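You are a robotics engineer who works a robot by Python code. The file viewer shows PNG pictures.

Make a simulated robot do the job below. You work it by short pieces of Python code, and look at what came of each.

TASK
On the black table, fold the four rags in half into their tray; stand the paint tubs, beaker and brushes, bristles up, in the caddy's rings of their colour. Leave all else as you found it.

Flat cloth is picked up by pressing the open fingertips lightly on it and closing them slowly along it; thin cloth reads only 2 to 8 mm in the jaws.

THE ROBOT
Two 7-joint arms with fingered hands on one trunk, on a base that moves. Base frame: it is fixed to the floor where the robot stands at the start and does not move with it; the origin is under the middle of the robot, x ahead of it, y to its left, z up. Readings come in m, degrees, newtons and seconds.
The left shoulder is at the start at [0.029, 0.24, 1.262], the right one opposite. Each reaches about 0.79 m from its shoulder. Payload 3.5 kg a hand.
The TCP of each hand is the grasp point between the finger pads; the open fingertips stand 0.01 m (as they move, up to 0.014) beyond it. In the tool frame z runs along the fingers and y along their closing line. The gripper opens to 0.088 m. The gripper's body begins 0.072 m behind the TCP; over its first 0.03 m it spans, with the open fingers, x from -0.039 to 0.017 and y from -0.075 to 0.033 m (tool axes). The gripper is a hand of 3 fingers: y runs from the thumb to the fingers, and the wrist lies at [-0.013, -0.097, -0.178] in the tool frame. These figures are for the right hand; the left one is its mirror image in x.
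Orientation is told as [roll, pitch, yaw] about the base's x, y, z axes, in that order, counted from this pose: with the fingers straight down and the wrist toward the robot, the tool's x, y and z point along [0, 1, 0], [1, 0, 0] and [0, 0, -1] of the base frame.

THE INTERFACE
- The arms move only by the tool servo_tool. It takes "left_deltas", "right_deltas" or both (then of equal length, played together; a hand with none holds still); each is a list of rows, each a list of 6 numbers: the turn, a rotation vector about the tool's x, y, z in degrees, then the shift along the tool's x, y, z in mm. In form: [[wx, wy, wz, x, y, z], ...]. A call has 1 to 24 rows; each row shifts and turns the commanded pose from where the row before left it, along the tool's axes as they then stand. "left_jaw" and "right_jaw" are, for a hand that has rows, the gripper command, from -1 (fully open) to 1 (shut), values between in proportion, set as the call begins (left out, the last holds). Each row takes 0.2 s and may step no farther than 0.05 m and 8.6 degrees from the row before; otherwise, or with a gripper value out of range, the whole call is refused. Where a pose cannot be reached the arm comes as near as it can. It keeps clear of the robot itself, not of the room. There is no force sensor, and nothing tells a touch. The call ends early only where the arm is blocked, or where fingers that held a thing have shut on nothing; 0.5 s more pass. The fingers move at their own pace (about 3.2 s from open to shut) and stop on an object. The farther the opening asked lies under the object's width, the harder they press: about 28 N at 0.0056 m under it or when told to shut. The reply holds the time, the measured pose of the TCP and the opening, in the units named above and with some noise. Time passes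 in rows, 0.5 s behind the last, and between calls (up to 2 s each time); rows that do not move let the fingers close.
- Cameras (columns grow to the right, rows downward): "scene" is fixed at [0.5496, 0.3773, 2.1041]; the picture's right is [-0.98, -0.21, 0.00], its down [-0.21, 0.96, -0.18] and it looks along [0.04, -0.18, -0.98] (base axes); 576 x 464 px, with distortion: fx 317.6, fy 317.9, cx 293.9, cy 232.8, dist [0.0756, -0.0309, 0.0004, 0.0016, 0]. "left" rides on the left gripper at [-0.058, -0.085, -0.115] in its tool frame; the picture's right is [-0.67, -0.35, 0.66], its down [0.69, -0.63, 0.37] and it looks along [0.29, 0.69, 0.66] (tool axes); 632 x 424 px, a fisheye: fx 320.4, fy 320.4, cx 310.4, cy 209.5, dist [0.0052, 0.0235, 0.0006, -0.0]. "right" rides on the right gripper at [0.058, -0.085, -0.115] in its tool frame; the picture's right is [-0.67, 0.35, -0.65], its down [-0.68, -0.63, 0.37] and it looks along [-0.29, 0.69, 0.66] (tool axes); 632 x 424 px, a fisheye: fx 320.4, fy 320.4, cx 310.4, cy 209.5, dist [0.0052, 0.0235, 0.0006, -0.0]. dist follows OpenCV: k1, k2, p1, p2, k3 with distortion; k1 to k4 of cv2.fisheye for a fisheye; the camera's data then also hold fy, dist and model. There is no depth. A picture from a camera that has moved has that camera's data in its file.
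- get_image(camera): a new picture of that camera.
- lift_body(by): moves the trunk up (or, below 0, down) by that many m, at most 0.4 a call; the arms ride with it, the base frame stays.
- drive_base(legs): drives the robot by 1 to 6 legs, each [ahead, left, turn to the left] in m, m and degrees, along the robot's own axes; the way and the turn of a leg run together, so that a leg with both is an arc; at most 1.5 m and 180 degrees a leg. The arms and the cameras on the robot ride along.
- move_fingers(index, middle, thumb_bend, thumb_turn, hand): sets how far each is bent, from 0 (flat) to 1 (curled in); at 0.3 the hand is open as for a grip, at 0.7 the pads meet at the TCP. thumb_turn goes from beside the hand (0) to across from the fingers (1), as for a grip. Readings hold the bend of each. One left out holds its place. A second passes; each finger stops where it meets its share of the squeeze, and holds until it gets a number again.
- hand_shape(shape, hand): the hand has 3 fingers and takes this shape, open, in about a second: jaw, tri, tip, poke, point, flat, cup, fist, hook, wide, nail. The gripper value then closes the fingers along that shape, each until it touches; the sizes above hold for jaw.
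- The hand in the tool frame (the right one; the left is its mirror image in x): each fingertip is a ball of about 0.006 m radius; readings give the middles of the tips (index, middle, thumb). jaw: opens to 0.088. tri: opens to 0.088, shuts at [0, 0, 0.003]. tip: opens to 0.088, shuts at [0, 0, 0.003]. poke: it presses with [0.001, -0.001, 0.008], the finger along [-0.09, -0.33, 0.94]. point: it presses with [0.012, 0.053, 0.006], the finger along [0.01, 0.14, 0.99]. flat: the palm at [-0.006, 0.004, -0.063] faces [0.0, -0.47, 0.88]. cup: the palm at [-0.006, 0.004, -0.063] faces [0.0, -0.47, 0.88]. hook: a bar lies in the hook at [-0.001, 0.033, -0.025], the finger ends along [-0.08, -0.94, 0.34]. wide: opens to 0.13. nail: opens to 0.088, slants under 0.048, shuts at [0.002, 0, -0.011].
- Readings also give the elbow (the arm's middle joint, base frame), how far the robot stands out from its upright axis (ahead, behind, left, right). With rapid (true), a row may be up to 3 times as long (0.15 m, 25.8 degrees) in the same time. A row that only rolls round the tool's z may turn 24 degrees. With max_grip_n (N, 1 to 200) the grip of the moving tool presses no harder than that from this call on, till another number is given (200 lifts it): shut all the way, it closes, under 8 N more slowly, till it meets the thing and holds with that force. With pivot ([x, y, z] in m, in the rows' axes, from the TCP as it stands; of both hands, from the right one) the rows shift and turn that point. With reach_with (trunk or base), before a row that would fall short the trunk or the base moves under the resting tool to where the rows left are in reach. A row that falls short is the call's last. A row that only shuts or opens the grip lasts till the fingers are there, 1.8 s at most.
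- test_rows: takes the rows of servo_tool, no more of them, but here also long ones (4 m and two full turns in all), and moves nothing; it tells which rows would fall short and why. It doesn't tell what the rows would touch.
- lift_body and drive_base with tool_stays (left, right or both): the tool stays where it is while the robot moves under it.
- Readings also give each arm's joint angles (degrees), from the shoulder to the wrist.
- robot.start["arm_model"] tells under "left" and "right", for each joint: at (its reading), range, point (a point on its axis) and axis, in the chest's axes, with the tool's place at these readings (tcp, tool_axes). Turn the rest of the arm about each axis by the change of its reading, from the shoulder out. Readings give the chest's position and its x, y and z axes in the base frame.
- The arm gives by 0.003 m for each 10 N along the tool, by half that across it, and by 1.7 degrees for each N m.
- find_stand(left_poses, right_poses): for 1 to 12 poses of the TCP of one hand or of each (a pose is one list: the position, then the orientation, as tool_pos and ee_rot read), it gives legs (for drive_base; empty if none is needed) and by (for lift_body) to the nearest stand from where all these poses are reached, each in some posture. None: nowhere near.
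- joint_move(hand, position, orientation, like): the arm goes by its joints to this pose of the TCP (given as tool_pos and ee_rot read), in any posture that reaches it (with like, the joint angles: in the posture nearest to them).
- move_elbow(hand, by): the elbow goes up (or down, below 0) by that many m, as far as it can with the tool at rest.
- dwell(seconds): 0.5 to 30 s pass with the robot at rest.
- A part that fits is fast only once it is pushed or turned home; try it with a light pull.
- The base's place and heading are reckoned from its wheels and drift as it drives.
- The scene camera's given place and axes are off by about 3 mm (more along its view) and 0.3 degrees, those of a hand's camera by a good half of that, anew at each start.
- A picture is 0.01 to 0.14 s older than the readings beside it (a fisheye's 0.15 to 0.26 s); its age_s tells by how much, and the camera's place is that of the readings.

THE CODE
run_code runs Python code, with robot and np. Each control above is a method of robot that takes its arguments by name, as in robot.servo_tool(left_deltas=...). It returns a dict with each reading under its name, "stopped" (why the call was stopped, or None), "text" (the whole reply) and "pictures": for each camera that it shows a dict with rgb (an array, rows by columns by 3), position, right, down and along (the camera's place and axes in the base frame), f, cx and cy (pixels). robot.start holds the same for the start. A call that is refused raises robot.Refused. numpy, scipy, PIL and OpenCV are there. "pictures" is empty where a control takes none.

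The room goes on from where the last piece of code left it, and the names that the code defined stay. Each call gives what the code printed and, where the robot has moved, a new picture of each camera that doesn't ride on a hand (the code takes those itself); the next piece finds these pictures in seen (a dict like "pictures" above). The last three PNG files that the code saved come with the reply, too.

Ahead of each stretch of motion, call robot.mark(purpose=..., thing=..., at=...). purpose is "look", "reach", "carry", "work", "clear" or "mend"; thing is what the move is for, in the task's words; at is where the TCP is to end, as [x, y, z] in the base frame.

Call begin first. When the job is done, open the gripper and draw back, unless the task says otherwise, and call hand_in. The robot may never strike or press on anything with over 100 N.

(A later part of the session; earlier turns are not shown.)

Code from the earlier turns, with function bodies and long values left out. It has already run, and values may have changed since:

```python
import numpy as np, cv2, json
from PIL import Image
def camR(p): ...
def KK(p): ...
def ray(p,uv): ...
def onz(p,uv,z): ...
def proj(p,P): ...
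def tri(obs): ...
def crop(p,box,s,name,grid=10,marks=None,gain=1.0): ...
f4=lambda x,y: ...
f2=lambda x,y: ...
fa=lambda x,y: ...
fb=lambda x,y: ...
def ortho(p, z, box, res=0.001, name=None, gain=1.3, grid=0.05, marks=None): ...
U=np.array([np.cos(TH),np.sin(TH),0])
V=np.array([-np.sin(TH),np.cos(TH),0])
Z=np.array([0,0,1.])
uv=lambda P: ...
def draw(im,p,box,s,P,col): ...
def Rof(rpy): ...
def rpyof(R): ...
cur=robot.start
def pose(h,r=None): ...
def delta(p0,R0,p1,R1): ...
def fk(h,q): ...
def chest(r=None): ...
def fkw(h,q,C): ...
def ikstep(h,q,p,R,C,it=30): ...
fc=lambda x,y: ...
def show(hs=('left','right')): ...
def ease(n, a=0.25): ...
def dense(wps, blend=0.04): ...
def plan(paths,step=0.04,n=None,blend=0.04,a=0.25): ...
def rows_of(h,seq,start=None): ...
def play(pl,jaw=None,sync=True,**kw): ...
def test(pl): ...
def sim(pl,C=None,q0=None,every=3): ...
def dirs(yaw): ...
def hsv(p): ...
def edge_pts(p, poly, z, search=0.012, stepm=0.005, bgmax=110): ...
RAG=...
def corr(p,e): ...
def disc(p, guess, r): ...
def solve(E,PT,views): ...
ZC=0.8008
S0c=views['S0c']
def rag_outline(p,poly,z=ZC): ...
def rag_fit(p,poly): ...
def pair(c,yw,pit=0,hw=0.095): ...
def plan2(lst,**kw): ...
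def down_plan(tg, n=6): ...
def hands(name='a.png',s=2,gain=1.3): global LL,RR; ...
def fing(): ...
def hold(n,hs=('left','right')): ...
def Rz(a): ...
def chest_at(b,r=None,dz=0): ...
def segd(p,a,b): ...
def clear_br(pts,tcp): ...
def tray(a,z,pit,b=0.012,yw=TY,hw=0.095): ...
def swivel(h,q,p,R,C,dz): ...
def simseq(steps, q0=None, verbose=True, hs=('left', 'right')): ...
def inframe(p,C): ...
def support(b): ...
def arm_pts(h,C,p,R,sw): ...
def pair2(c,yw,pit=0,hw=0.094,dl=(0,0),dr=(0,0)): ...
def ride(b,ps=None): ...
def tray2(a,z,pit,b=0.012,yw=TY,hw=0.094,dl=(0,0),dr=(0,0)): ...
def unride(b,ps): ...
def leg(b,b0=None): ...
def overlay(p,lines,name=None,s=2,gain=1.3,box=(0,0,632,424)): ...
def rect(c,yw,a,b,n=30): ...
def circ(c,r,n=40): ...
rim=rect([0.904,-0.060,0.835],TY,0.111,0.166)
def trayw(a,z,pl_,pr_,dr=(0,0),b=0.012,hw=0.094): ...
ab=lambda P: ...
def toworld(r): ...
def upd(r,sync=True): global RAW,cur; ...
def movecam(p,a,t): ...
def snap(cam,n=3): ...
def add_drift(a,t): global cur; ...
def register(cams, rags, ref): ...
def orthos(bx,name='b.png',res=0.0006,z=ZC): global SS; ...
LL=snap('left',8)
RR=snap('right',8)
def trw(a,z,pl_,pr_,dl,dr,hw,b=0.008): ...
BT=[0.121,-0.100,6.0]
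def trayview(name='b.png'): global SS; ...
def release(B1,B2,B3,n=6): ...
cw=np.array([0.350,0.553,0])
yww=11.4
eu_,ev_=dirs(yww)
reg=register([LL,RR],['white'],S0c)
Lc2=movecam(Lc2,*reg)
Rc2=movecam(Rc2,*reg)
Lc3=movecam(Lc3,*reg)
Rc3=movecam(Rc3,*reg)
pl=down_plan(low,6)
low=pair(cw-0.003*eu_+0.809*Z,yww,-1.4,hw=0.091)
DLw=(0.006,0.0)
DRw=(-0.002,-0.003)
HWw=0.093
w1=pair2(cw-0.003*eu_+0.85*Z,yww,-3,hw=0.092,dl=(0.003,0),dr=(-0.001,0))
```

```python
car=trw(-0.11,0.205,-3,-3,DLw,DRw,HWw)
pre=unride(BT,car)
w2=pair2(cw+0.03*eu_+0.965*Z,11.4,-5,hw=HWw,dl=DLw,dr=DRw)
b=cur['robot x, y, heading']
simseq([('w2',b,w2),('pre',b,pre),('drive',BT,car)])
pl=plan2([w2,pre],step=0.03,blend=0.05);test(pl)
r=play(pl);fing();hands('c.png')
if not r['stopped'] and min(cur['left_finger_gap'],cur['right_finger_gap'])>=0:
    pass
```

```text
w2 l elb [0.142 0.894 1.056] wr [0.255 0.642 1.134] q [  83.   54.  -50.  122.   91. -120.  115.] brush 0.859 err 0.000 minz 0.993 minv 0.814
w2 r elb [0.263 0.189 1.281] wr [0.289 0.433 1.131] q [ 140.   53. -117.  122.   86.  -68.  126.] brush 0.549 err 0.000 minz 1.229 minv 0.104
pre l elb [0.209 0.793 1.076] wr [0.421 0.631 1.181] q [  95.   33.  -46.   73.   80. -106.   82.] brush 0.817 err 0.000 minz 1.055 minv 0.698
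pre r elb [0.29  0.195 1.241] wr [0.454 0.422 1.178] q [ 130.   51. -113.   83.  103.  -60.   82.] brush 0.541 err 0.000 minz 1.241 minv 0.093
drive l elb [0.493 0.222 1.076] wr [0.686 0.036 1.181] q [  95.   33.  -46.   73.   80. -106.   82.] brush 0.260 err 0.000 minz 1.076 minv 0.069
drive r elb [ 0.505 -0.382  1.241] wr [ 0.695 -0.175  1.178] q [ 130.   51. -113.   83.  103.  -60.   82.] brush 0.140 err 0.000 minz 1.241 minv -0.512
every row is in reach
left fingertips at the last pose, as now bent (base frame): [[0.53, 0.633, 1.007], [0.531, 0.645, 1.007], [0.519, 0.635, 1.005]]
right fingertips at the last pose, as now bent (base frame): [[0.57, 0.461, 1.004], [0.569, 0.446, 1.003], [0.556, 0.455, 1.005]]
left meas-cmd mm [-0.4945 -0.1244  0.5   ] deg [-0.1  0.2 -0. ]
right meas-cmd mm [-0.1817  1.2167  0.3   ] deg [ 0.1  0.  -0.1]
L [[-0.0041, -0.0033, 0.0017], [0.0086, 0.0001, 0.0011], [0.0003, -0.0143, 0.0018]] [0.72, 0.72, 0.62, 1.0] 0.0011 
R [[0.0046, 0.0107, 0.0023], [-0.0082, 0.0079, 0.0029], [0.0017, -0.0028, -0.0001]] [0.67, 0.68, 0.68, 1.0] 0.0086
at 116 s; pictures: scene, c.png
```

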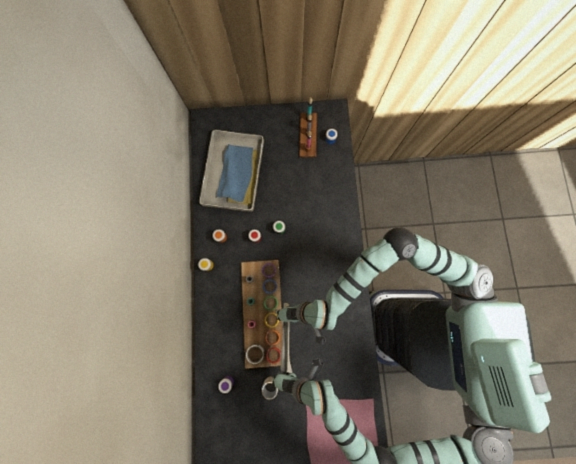

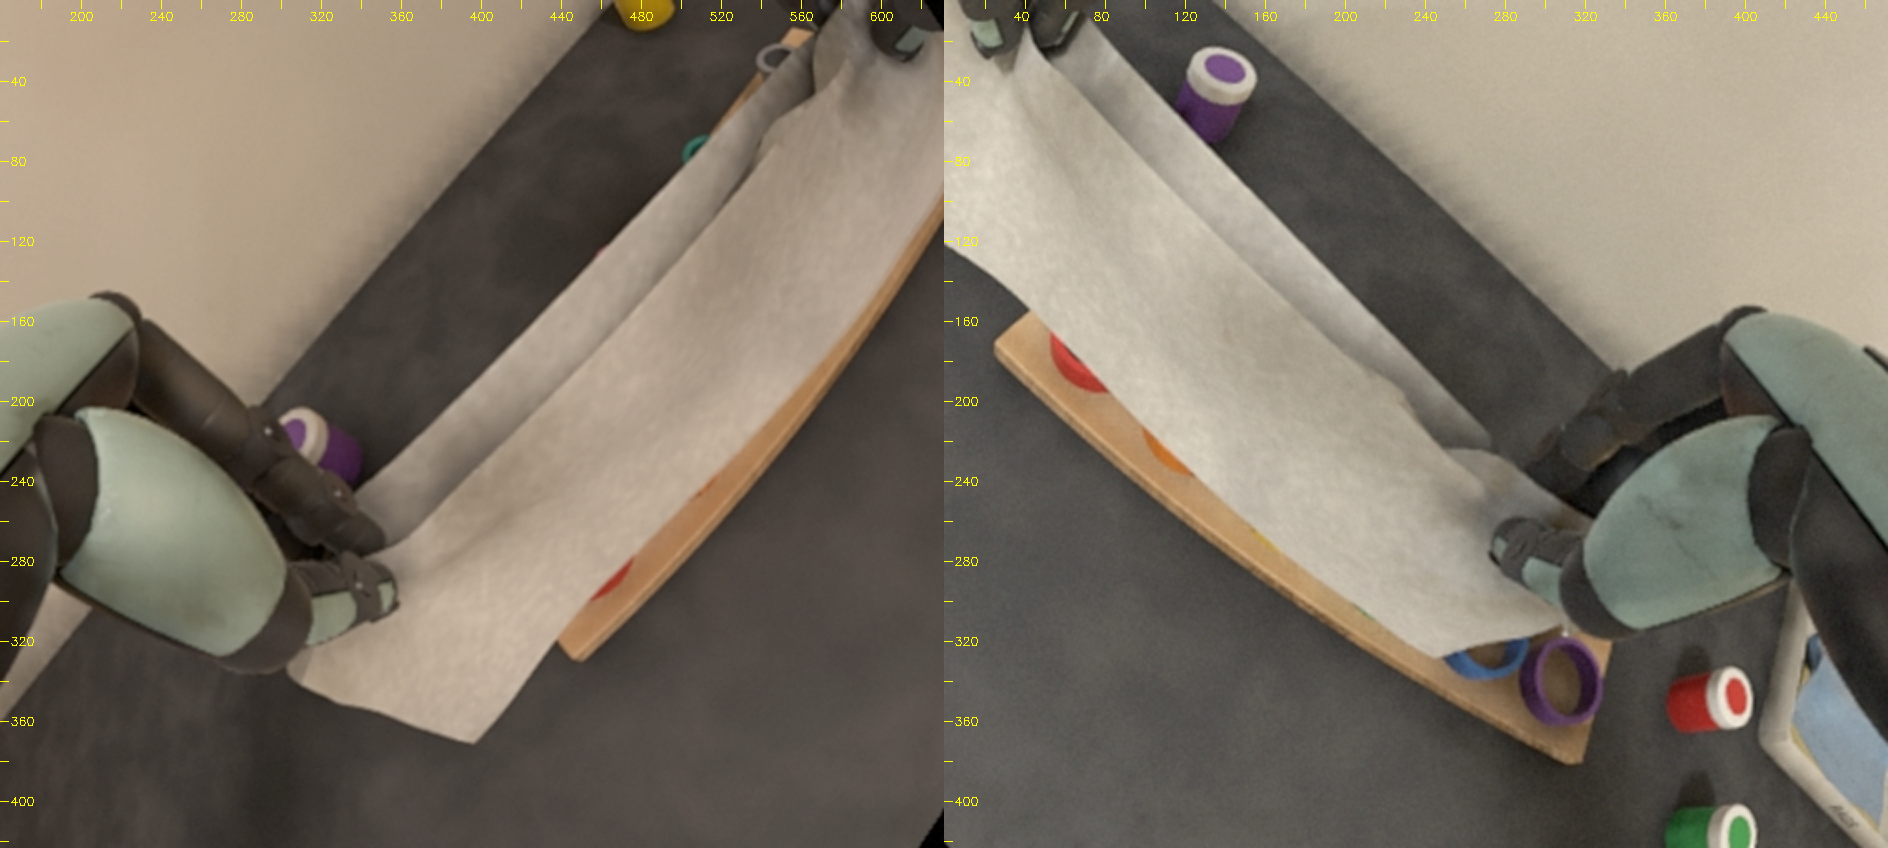

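```python
robot.mark(purpose='carry',thing='white rag',at=[0.91,-0.05,0.845])
BT=[0.119,-0.098,6.0]
r=upd(robot.drive_base(legs=[leg(BT)]),sync=True);show();print(support(cur['robot x, y, heading']));hands()
Image.fromarray(np.hstack([overlay(LL,[rim,circ([0.887,0.2235,0.851],0.022),circ([0.7473,0.1936,0.851],0.022)],box=(160,0,632,424)),overlay(RR,[rim],box=(0,0,472,424))])).save('a.png');trayview()
```

```text
left [0.7897, 0.0209, 1.0086] [-0.1, -2.9, 4.54] gap 0.0011 elb [0.488, 0.212, 1.078] q [95.1, 34.2, -46.4, 74.2, 81.1, -106.2, 82.9]
right [0.7962, -0.1637, 1.0052] [0.1, -3.1, 4.34] gap 0.0086 elb [0.499, -0.396, 1.239] q [130.1, 50.9, -111.2, 83.8, 102.8, -61.5, 83.2]
t 119.7 base [0.1154, -0.1107, np.float64(5.84)] chest [0.1626, -0.1078, 1.0755] pitch 13.6 [-0.158, 0.297] [0.72, 0.25, 0.36, 0.4]
0.296923617335298
at 121 s; pictures: scene, a.png, b.png
```

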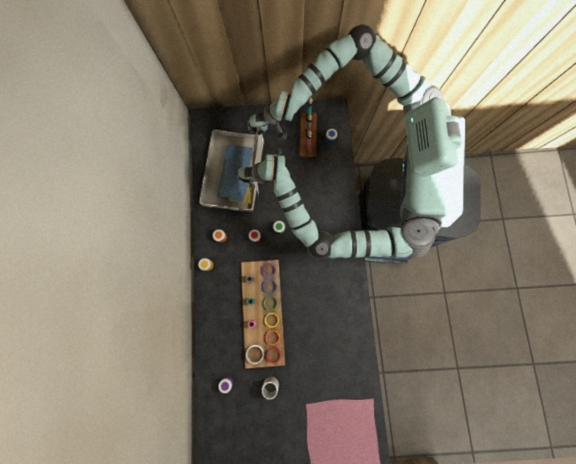

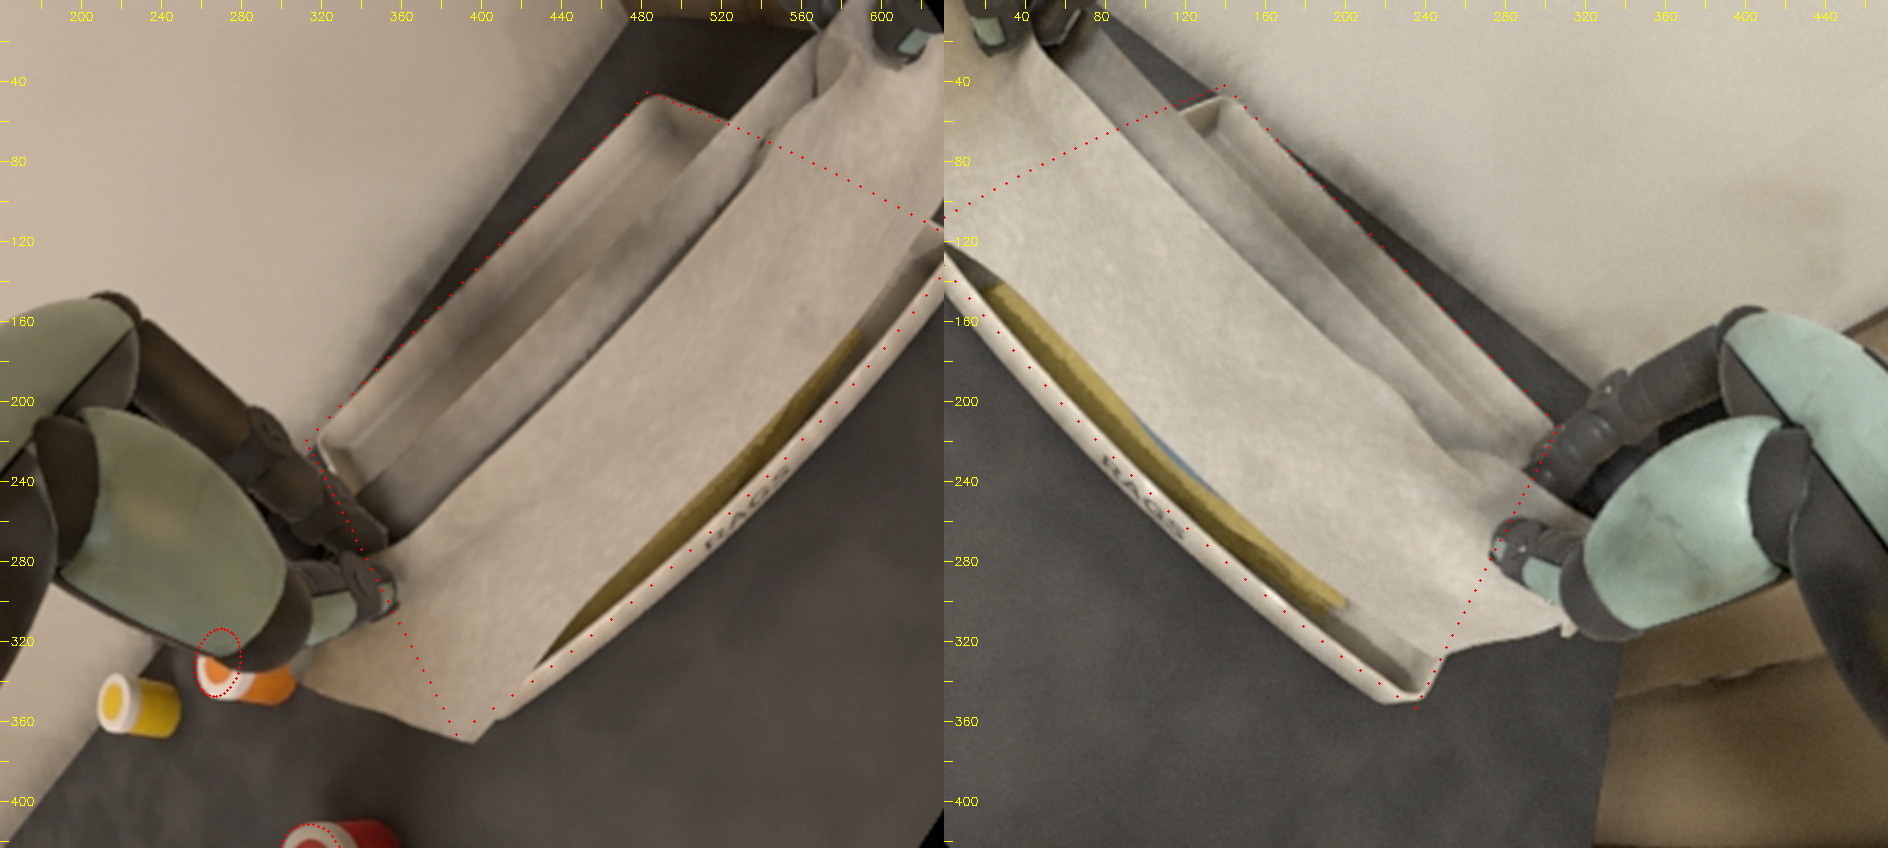

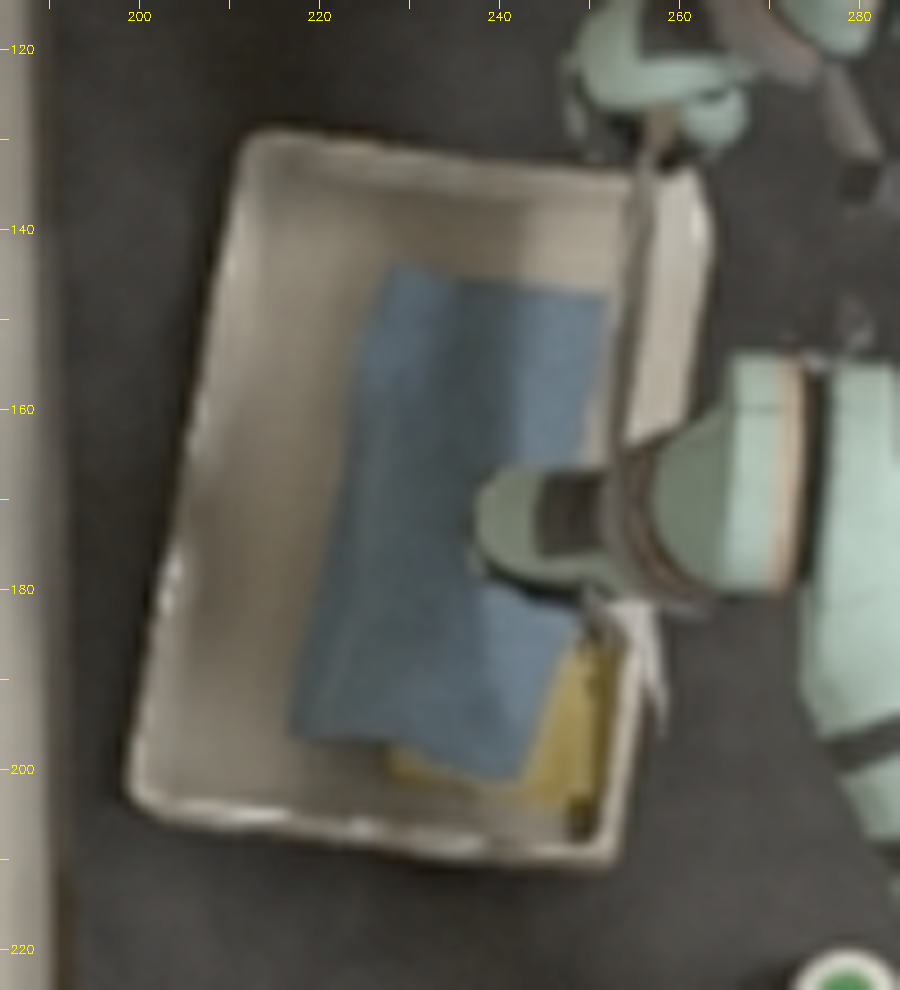

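```python
b=cur['robot x, y, heading']
A1=trw(-0.102,0.122,7,8,DLw,DRw,HWw,b=0.004);A2=trw(-0.084,0.099,5,6,DLw,DRw,HWw,b=0.004);A3=trw(-0.03,0.072,-9,-3,DLw,DRw,HWw,b=0.004);A4=trw(0.004,0.038,-22,-11,DLw,DRw,HWw,b=0.004)
simseq([('A1',b,A1),('A2',b,A2),('A3',b,A3),('A4',b,A4)])
pl=plan2([A1,A2,A3],step=0.018,blend=0.01)
txt=robot.test_rows(**{h+'_deltas':rows_of(h,s) for h,s in plan2([A1,A2,A3,A4],n=24).items()})['text'];print(txt)
if txt.startswith('every'):
    r=play(pl);hands();trayview()
```

```text
A1 l elb [0.495 0.194 1.047] wr [0.725 0.036 1.113] q [  91.   29.  -48.   61.   81. -100.   74.] brush 0.243 err 0.000 minz 1.047 minv 0.042
A1 r elb [ 0.533 -0.365  1.183] wr [ 0.738 -0.175  1.112] q [ 119.   43. -109.   70.  113.  -62.   72.] brush 0.123 err 0.000 minz 1.183 minv -0.522
A2 l elb [0.495 0.184 1.038] wr [0.737 0.037 1.088] q [ 90.  27. -49.  56.  76. -93.  69.] brush 0.237 err 0.000 minz 1.038 minv 0.032
A2 r elb [ 0.54  -0.355  1.165] wr [ 0.749 -0.175  1.086] q [ 116.   40. -109.   65.  109.  -58.   70.] brush 0.113 err 0.000 minz 1.165 minv -0.503
A3 l elb [0.495 0.172 1.023] wr [0.748 0.037 1.035] q [ 89.  24. -53.  49.  57. -70.  65.] brush 0.226 err 0.000 minz 1.023 minv 0.021
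A3 r elb [ 0.548 -0.329  1.127] wr [ 0.774 -0.173  1.045] q [ 110.   34. -110.   53.   99.  -48.   68.] brush 0.082 err 0.000 minz 1.127 minv -0.494
A4 l elb [0.491 0.159 1.   ] wr [0.749 0.038 0.97 ] q [ 86.  21. -59.  42.  36. -50.  71.] brush 0.219 err 0.000 minz 1.000 minv 0.009
A4 r elb [ 0.55  -0.306  1.088] wr [ 0.786 -0.172  0.994] q [ 105.   27. -113.   42.   88.  -37.   71.] brush 0.045 err 0.000 minz 1.088 minv -0.472
every row is in reach
left fingertips at the last pose, as now bent (base frame): [[0.907, 0.03, 0.839], [0.908, 0.042, 0.84], [0.896, 0.033, 0.834]]
right fingertips at the last pose, as now bent (base frame): [[0.926, -0.147, 0.838], [0.924, -0.161, 0.836], [0.912, -0.151, 0.837]]
left meas-cmd mm [ 0.802   0.0372 -0.7   ] deg [ 0.1  0.  -0.1]
right meas-cmd mm [ 1.3592  0.8797 -1.    ] deg [-0.   0.2 -0.1]
at 124 s; pictures: scene, a.png, b.png
```

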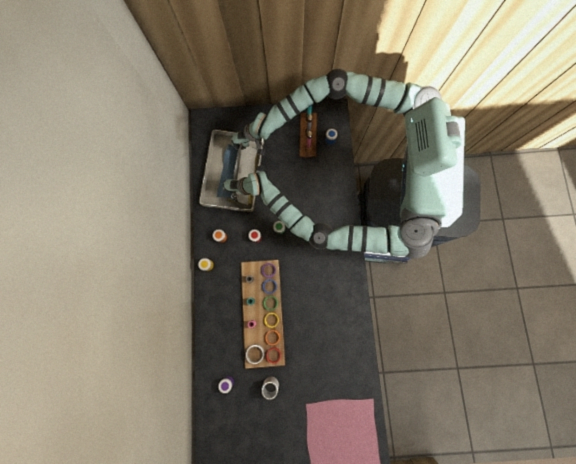

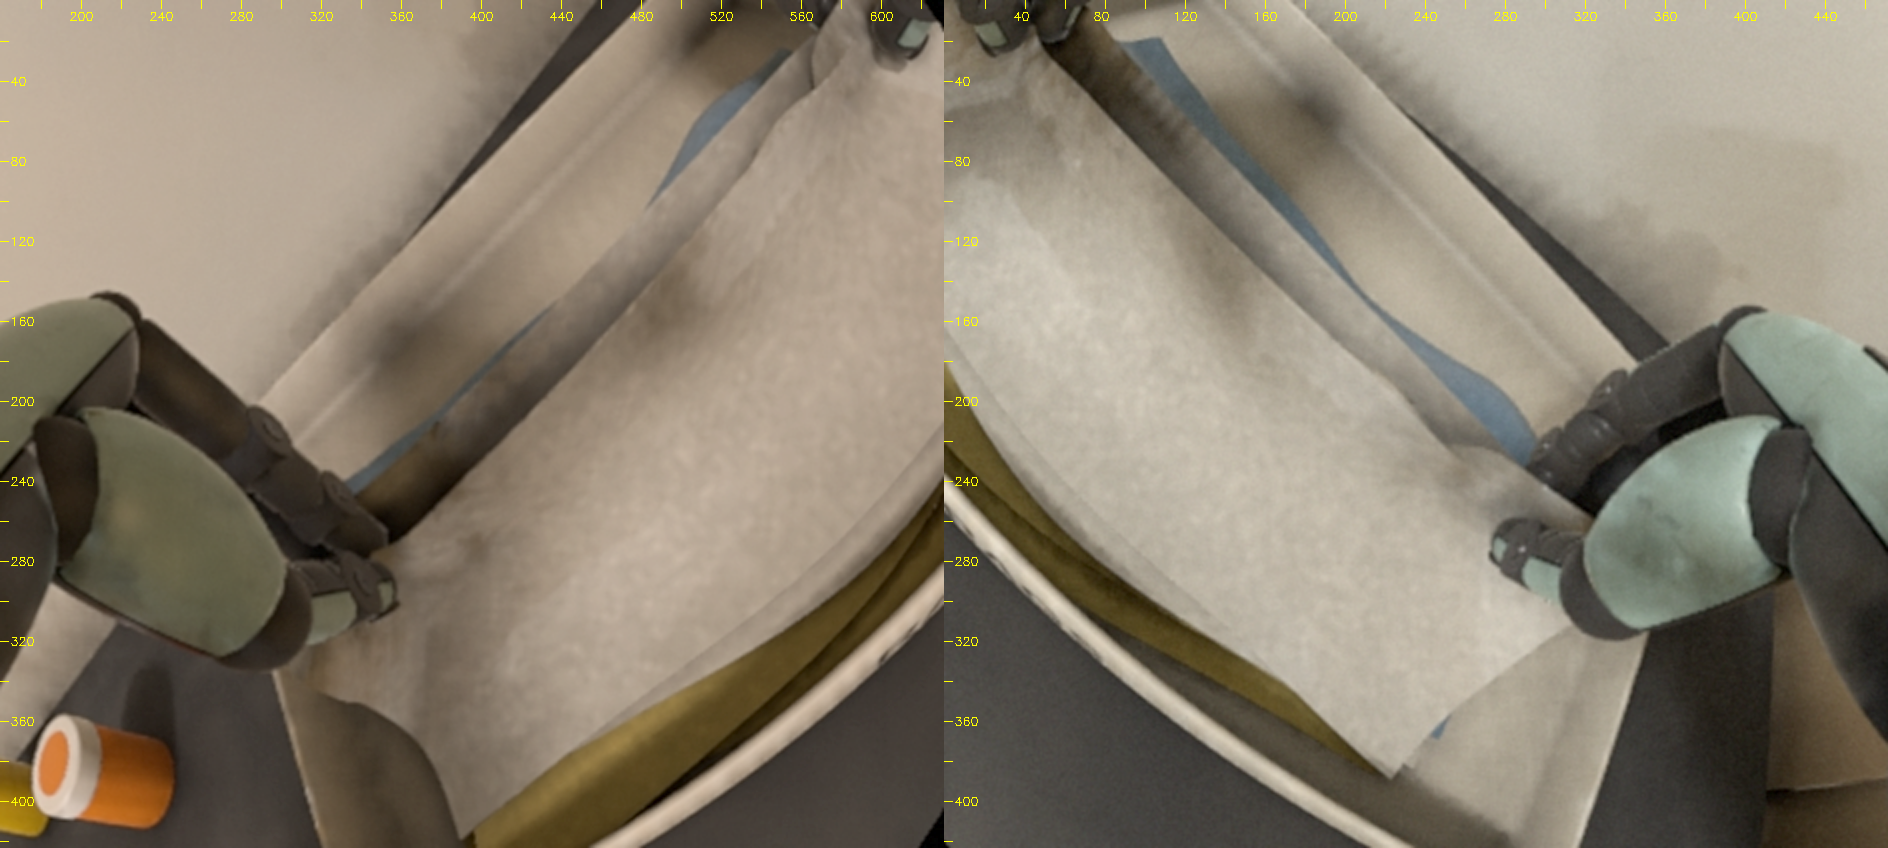

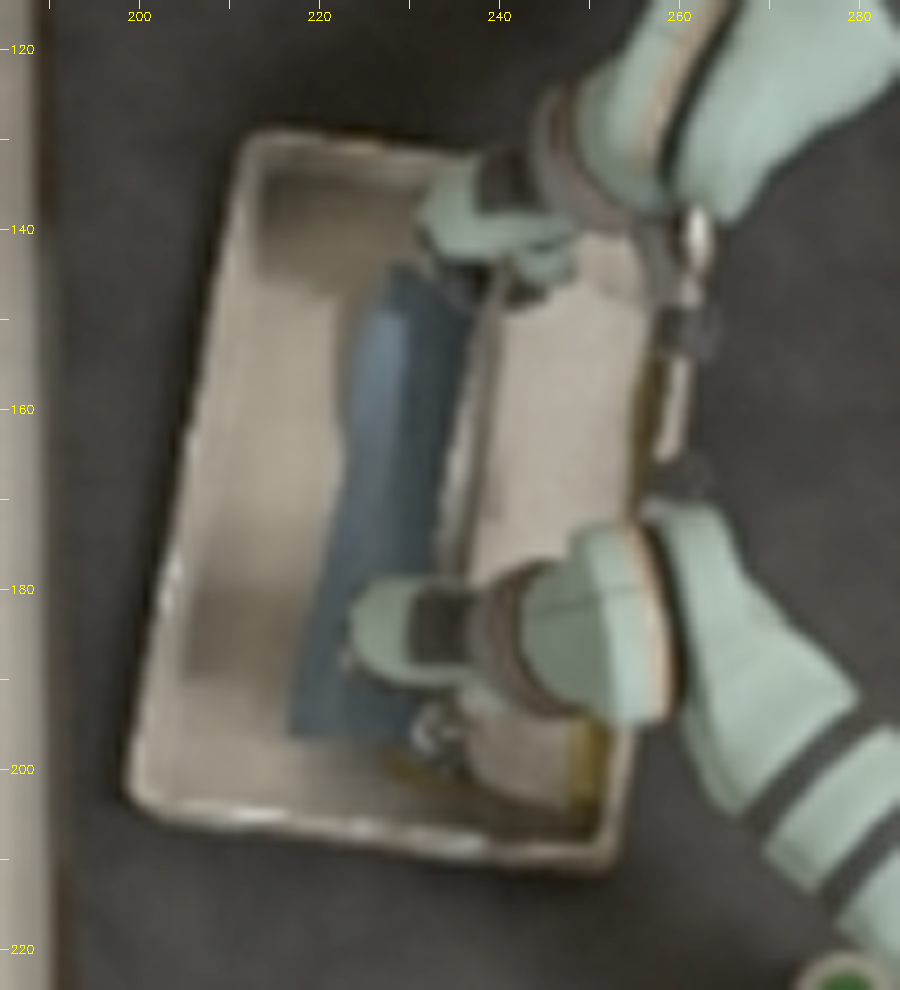

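```python
B1=trw(0.02,0.044,-33,-22,DLw,DRw,HWw,b=0.004);B2=trw(0.018,0.088,-33,-22,DLw,DRw,HWw,b=0.004);B3=tray2(-0.05,0.175,-18,hw=0.094,b=0.004)
r=play(plan2([A4],step=0.014))
robot.mark(purpose='clear',thing='white rag',at=[0.855,-0.06,0.98])
pl=release(B1,B2,B3)
txt=robot.test_rows(**{h+'_deltas':rows_of(h,s) for h,s in pl.items()})['text'];print(txt)
if txt.startswith('every'):
    r=play(pl,jaw=-1.0);show();hands();trayview()
```

```text
left meas-cmd mm [ 0.8115 -0.2895 -0.1   ] deg [ 0.2  0.  -0.2]
right meas-cmd mm [ 2.2687  0.8529 -0.7   ] deg [-0.   0.1 -0.2]
every row is in reach
left fingertips at the last pose, as now bent (base frame): [[0.846, 0.026, 0.976], [0.848, 0.039, 0.977], [0.836, 0.03, 0.972]]
right fingertips at the last pose, as now bent (base frame): [[0.873, -0.152, 0.979], [0.872, -0.166, 0.977], [0.86, -0.156, 0.977]]
left meas-cmd mm [-0.0016  0.3256 -0.3   ] deg [ 0.3 -0.1 -0.1]
right meas-cmd mm [ 0.621  0.52  -0.4  ] deg [-0.1 -0.2  0.1]
left [0.8463, 0.034, 0.9777] [0.3, -18.1, 4.44] gap 0.0811 elb [0.484, 0.217, 1.048] q [89.6, 33.5, -49.6, 72.2, 56.4, -83.8, 76.8]
right [0.862, -0.1532, 0.9776] [-0.1, -18.2, 4.74] gap 0.0872 elb [0.515, -0.366, 1.218] q [126.7, 43.8, -119.2, 77.6, 75.9, -46.2, 98.0]
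t 128.6 base [0.1154, -0.1107, np.float64(5.84)] chest [0.1625, -0.1077, 1.0761] pitch 13.6 [-0.158, 0.297] [0.8, 0.25, 0.37, 0.37]
at 137 s; pictures: scene, a.png, b.png
```

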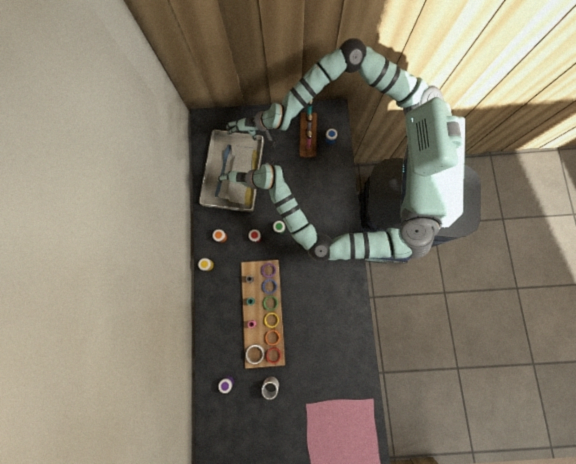

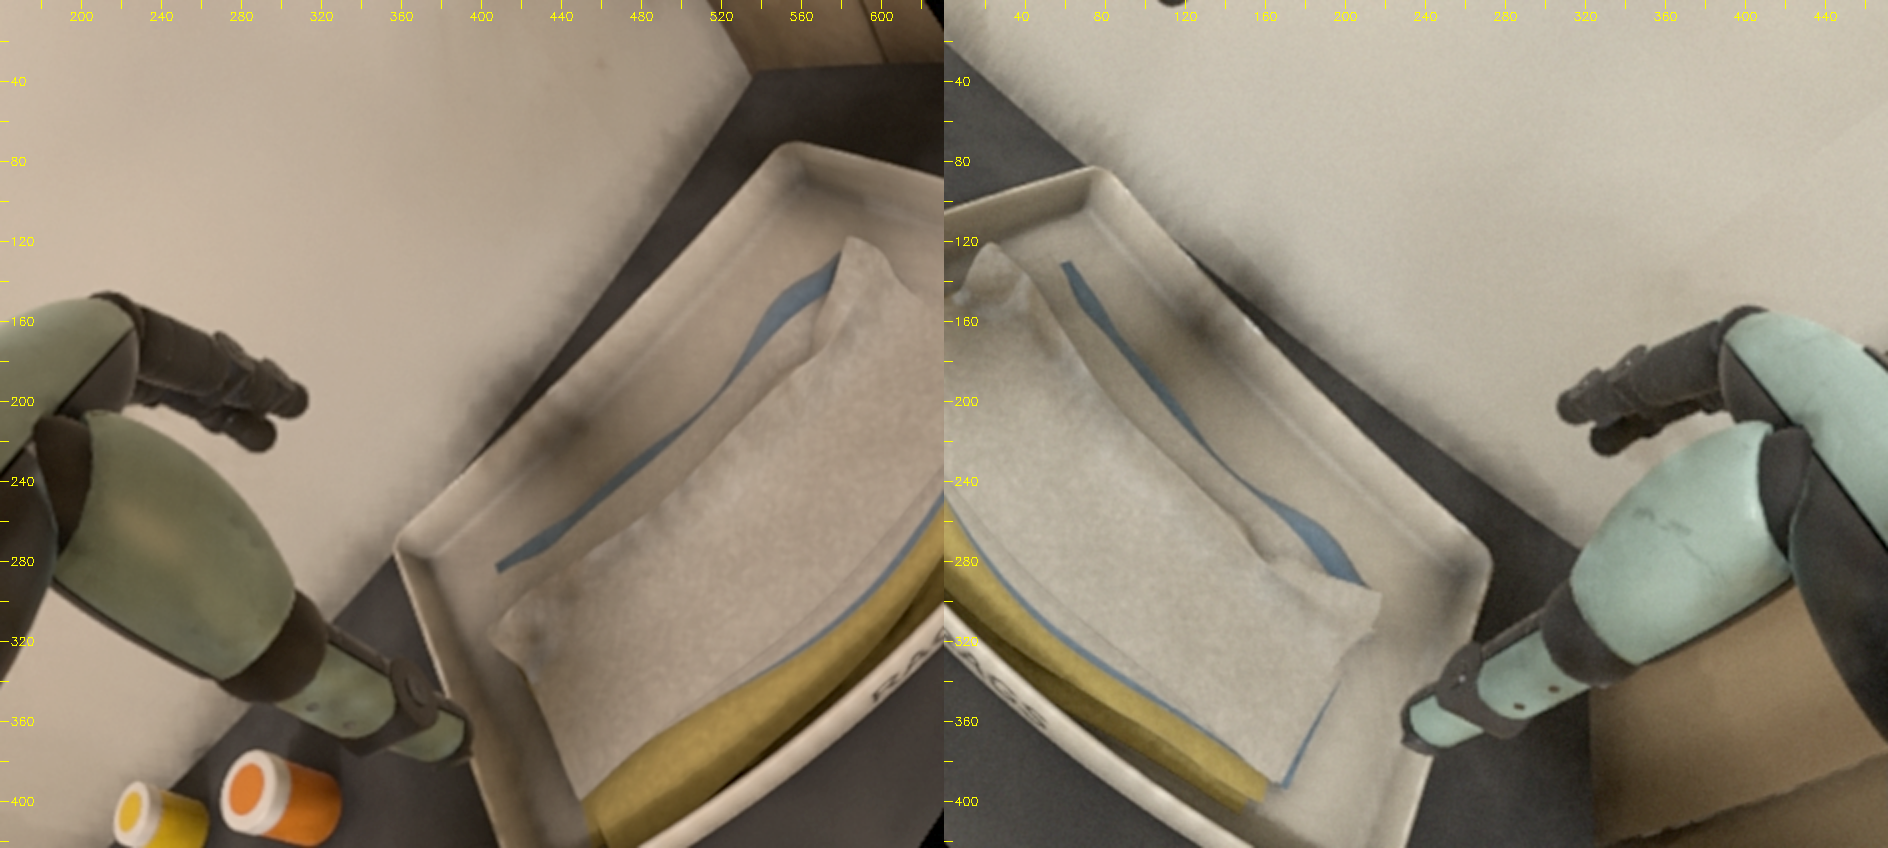

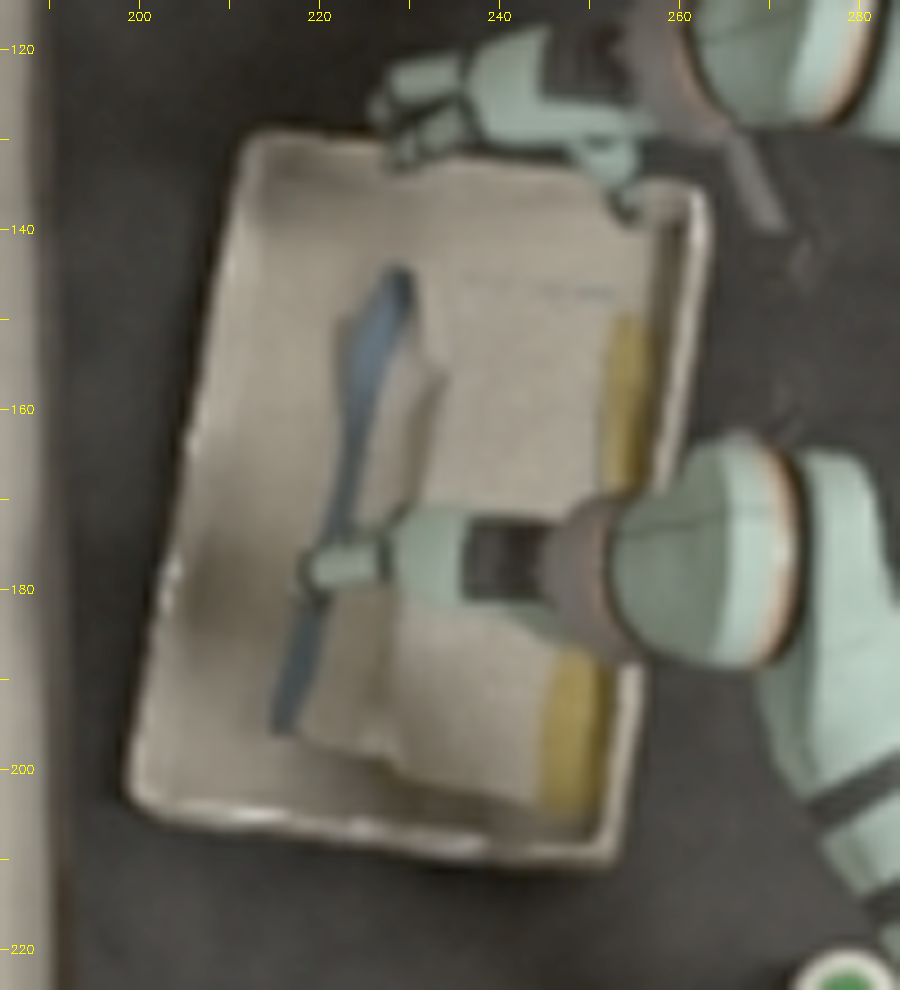

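```python
a=crop(S0c,(280,420,576,464),5,None,gain=1.6,grid=20)
b_=crop(Lc2,(60,330,260,424),7,None,gain=1.6,grid=20)
W=max(a.shape[1],b_.shape[1]);pad=lambda x:np.pad(x,((0,10),(0,W-x.shape[1]),(0,0)))
Image.fromarray(np.vstack([pad(a),pad(b_)])).save('a.png')
print('corner',[uv(onz(Lc2,(160,415),z)) for z in (0.8,)],[uv(onz(Lc2,(133,405),z)) for z in (0.8,0.85,0.9)])
for z in (0,0.4,0.8): print(z,[uv(onz(S0c,p,z)).round(2) for p in [(390,459),(430,457),(437,463),(480,460),(570,456)]])
crop(Lc3,(0,0,632,424),2,'b.png',gain=1.5,grid=20)
```

```text
corner [array([1.0413, 1.1386])] [array([1.2   , 1.4178]), array([1.0892, 1.2235]), array([0.9784, 1.0293])]
0 [array([0.16, 1.19]), array([-0.07,  1.2 ]), array([-0.11,  1.23]), array([-0.36,  1.23]), array([-0.87,  1.25])]
0.4 [array([0.25, 1.  ]), array([0.06, 1.01]), array([0.03, 1.03]), array([-0.17,  1.04]), array([-0.58,  1.05])]
0.8 [array([0.34, 0.82]), array([0.2 , 0.82]), array([0.17, 0.84]), array([0.02, 0.84]), array([-0.3 ,  0.85])]
at 137 s; pictures: a.png, b.png
```

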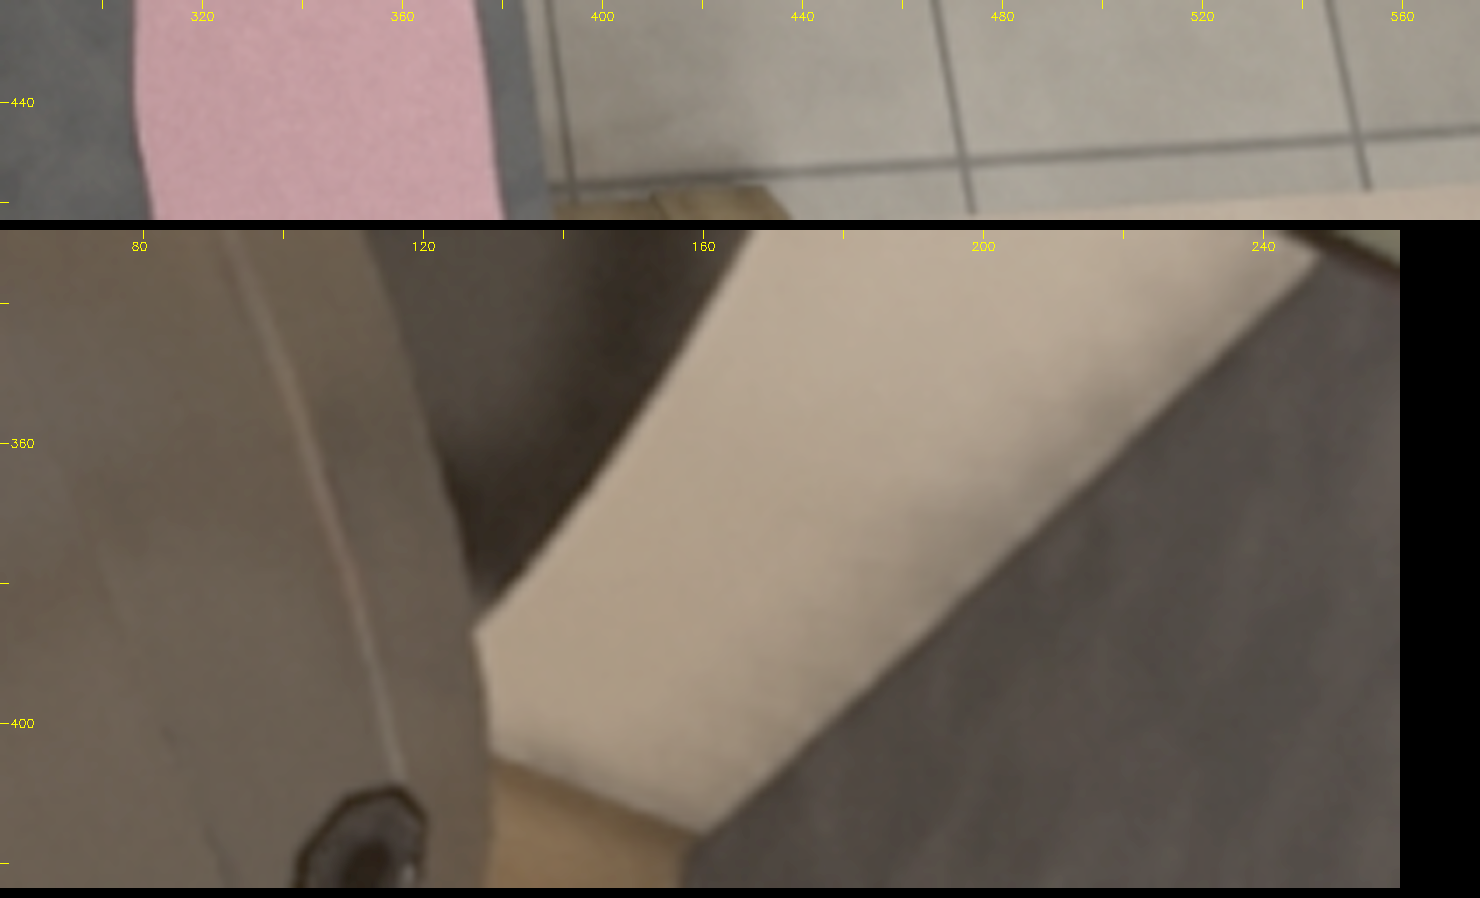

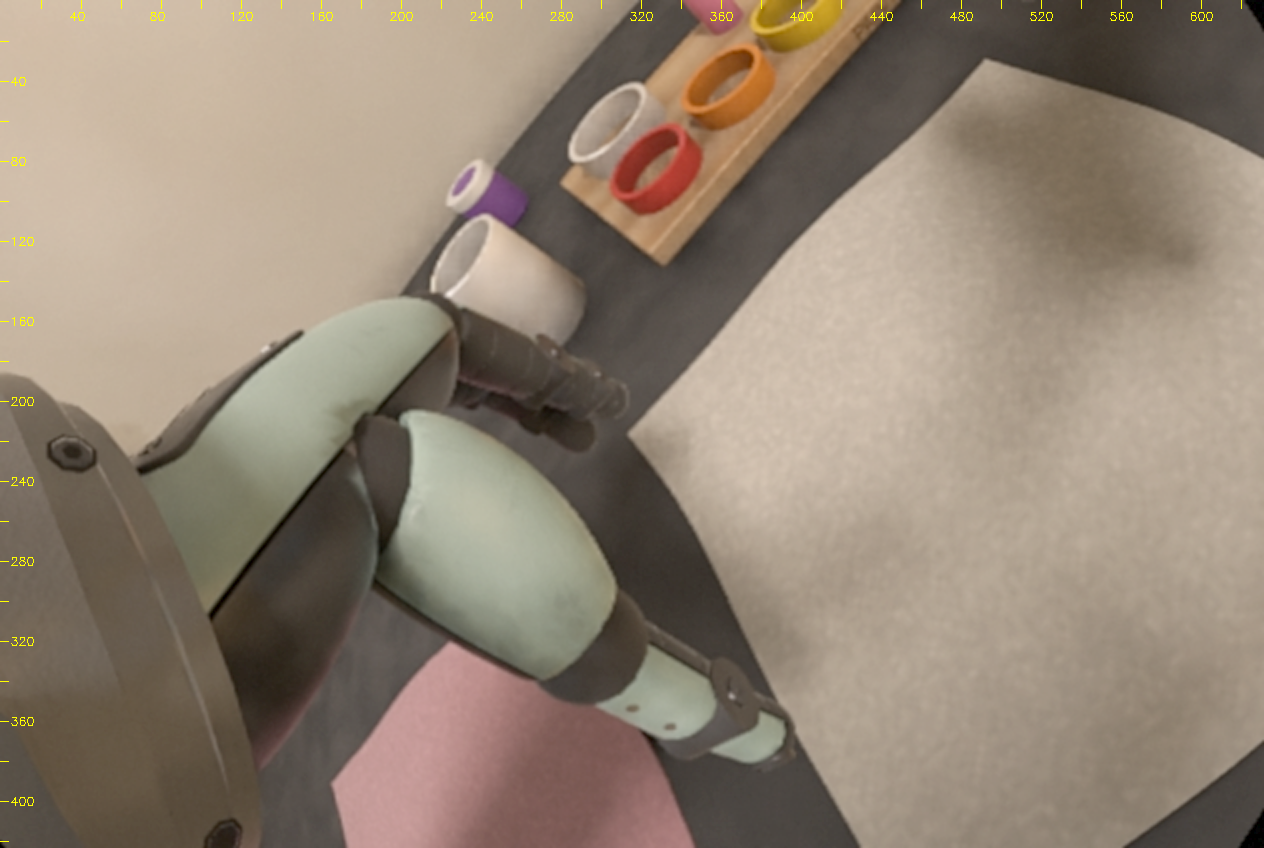

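```python
print('pink far-left corner',onz(Lc3,(166,392),ZC),onz(Lc3,(223,322),ZC))
RAG['pink']=np.array([[0.417,0.767],[0.174,0.697],[0.106,0.939],[0.349,1.009]])
print(rag_fit(S0c,RAG['pink']))
cp=np.array([0.262,0.853,0]);ywp=15.5
def uvb(u,v,h): return [float((u*U+v*V)[0]),float((u*U+v*V)[1]),h]
for bb in (uvb(-0.08,0.57,26),uvb(-0.05,0.55,22),uvb(-0.09,0.60,22)):
    print(np.round(bb,3))
    hov=pair(cp+0.89*Z,ywp,-1.4,hw=0.092);low=pair(cp+0.807*Z,ywp,-1.4,hw=0.092);up=pair(cp+0.97*Z+0.02*U,ywp,-5,hw=0.092)
    for st_ in ([('drive',bb,ride(bb))],[('drive',bb,ride(bb)),('hov',bb,hov)],[('drive',bb,ride(bb)),('hov',bb,hov),('low',bb,low)],[('drive',bb,ride(bb)),('hov',bb,hov),('low',bb,low),('up',bb,up)]):
        q=simseq(st_,verbose=False);C=chest_at(bb)
        print(st_[-1][0],[(h[0],uv(fkw(h,q[h],C)[2][3]).round(3),fkw(h,q[h],C)[2][3][2].round(3),q[h].round(0)) for h in q])
```

```text
pink far-left corner [0.3426 1.0051 0.8008] [0.3964 0.8526 0.8008]
{0: (array([0.2962, 0.7296]), np.float64(15.810344087331726), 50), 1: (array([0.1501, 0.7958]), np.float64(15.663965734751981), 40), 3: (array([0.3939, 0.8585]), np.float64(14.721645597285661), 37)}
[-0.242  0.522 26.   ]
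drive [('l', array([0.274, 0.918]), np.float64(1.046), array([ 90.,  33., -50.,  72.,  56., -84.,  77.])), ('r', array([0.339, 0.34 ]), np.float64(1.217), array([ 126.,   44., -119.,   78.,   76.,  -46.,   98.]))]
hov [('l', array([0.19 , 1.035]), np.float64(1.01), array([ 71.,  55., -46., 102.,  77., -90.,  73.])), ('r', array([0.328, 0.412]), np.float64(1.23), array([ 132.,   31., -119.,   96.,   94.,  -65.,  128.]))]
low [('l', array([0.178, 1.028]), np.float64(0.966), array([ 63.,  51., -48.,  99.,  65., -80.,  70.])), ('r', array([0.345, 0.431]), np.float64(1.176), array([ 123.,   25., -123.,   93.,   83.,  -63.,  136.]))]
up [('l', array([0.206, 1.028]), np.float64(1.047), array([ 79.,  56., -43.,  99.,  84., -95.,  73.])), ('r', array([0.31 , 0.398]), np.float64(1.265), array([ 138.,   35., -117.,   94.,  101.,  -69.,  120.]))]
[-0.208  0.512 22.   ]
drive [('l', array([0.327, 0.873]), np.float64(1.046), array([ 90.,  33., -50.,  72.,  56., -84.,  77.])), ('r', array([0.352, 0.291]), np.float64(1.217), array([ 126.,   44., -119.,   78.,   76.,  -46.,   98.]))]
hov [('l', array([0.196, 1.045]), np.float64(1.023), array([ 62.,  68., -41., 113.,  79., -88.,  76.])), ('r', array([0.338, 0.408]), np.float64(1.228), array([ 133.,   23., -116.,   94.,   96.,  -67.,  130.]))]
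low [('l', array([0.186, 1.038]), np.float64(0.978), array([ 54.,  63., -44., 110.,  65., -79.,  74.])), ('r', array([0.353, 0.428]), np.float64(1.174), array([ 125.,   17., -120.,   90.,   86.,  -64.,  137.]))]
up [('l', array([0.212, 1.039]), np.float64(1.057), array([ 72.,  69., -39., 110.,  87., -93.,  75.])), ('r', array([0.321, 0.393]), np.float64(1.264), array([ 140.,   27., -114.,   91.,  103.,  -71.,  122.]))]
[-0.261  0.548 22.   ]
drive [('l', array([0.287, 0.923]), np.float64(1.046), array([ 90.,  33., -50.,  72.,  56., -84.,  77.])), ('r', array([0.312, 0.341]), np.float64(1.217), array([ 126.,   44., -119.,   78.,   76.,  -46.,   98.]))]
hov [('l', array([0.206, 1.052]), np.float64(1.01), array([ 70.,  57., -45., 104.,  77., -93.,  79.])), ('r', array([0.309, 0.415]), np.float64(1.225), array([ 131.,   31., -119.,   94.,   92.,  -63.,  123.]))]
low [('l', array([0.193, 1.046]), np.float64(0.966), array([ 62.,  53., -48., 101.,  64., -83.,  76.])), ('r', array([0.326, 0.433]), np.float64(1.171), array([ 122.,   25., -122.,   91.,   81.,  -60.,  131.]))]
up [('l', array([0.221, 1.044]), np.float64(1.047), array([ 78.,  57., -43., 101.,  84., -97.,  78.])), ('r', array([0.29 , 0.403]), np.float64(1.26), array([ 137.,   34., -116.,   91.,   99.,  -66.,  115.]))]
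at 137 s; pictures: none, as the robot has not moved
```

```python
BP=uvb(-0.08,0.565,26);eu_,ev_=dirs(ywp)
robot.mark(purpose='reach',thing='pink rag',at=[0.259,0.852,0.807])
r=upd(robot.drive_base(legs=[leg(BP)]));show()
Lc4=snap('left',5);Rc4=snap('right',5);S9=snap('scene',8)
hov=pair(cp-0.003*eu_+0.89*Z,ywp,-1.4,hw=0.092)
pl=plan2([hov],step=0.045);test(pl);o=sim(pl,every=0);print('left elbow v',max(uv(x[1][3])[1] for x in o['left']))
crop(S9,(185,115,285,225),9,'b.png',gain=1.4,grid=10)
Image.fromarray(np.vstack([crop(Lc4,(0,0,632,424),2,None,gain=1.3,grid=20),crop(Rc4,(0,0,632,424),2,None,gain=1.3,grid=20)])).save('c.png')
if max(uv(x[1][3])[1] for x in o['left'])<1.06:
    r=play(pl);show();hands()
    reg=register([LL,RR],['pink'],S0c)
```

```text
left [0.3806, 0.9216, 0.9781] [0.0, -18.1, 25.04] gap 0.0811 elb [-0.022, 0.966, 1.048] q [89.4, 33.6, -49.4, 72.5, 56.4, -83.9, 76.9]
right [0.4612, 0.7511, 0.9781] [-0.1, -18.2, 25.24] gap 0.0872 elb [0.212, 0.43, 1.219] q [126.7, 43.9, -119.2, 77.7, 76.0, -46.3, 98.0]
t 142.2 base [-0.2533, 0.5278, np.float64(26.14)] chest [-0.2096, 0.549, 1.0762] pitch 13.5 [-0.158, 0.296] [0.8, 0.24, 0.37, 0.37]
every row is in reach
left fingertips at the last pose, as now bent (base frame): [[0.289, 0.948, 0.889], [0.287, 0.961, 0.888], [0.193, 0.926, 0.887]]
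right fingertips at the last pose, as now bent (base frame): [[0.335, 0.779, 0.888], [0.34, 0.765, 0.888], [0.241, 0.749, 0.887]]
left elbow v 1.0367737169477902
left meas-cmd mm [-0.5232 -0.3523 -0.3   ] deg [-0.2 -0.1  0. ]
right meas-cmd mm [ 0.005  -0.0443 -0.2   ] deg [-0.   0.1  0. ]
left [0.234, 0.9405, 0.8897] [-0.2, -1.4, 15.54] gap 0.0811 elb [-0.125, 1.045, 1.009] q [72.0, 53.1, -45.9, 101.2, 77.2, -91.0, 74.0]
right [0.2837, 0.7635, 0.8898] [0.0, -1.3, 15.54] gap 0.0872 elb [0.185, 0.485, 1.233] q [131.7, 33.1, -119.9, 97.4, 92.8, -64.9, 127.4]
t 154.2 base [-0.2533, 0.5278, np.float64(26.14)] chest [-0.2098, 0.549, 1.0759] pitch 13.6 [-0.158, 0.296] [0.68, 0.24, 0.48, 0.3]
n [('pink', array([24,  0,  3, 46])), ('pink', array([ 5,  0, 24, 47]))] shift mm/deg [3.3632 2.5558 0.4994] rms 0.55
at 157 s; pictures: scene, b.png, c.png, a.png
```

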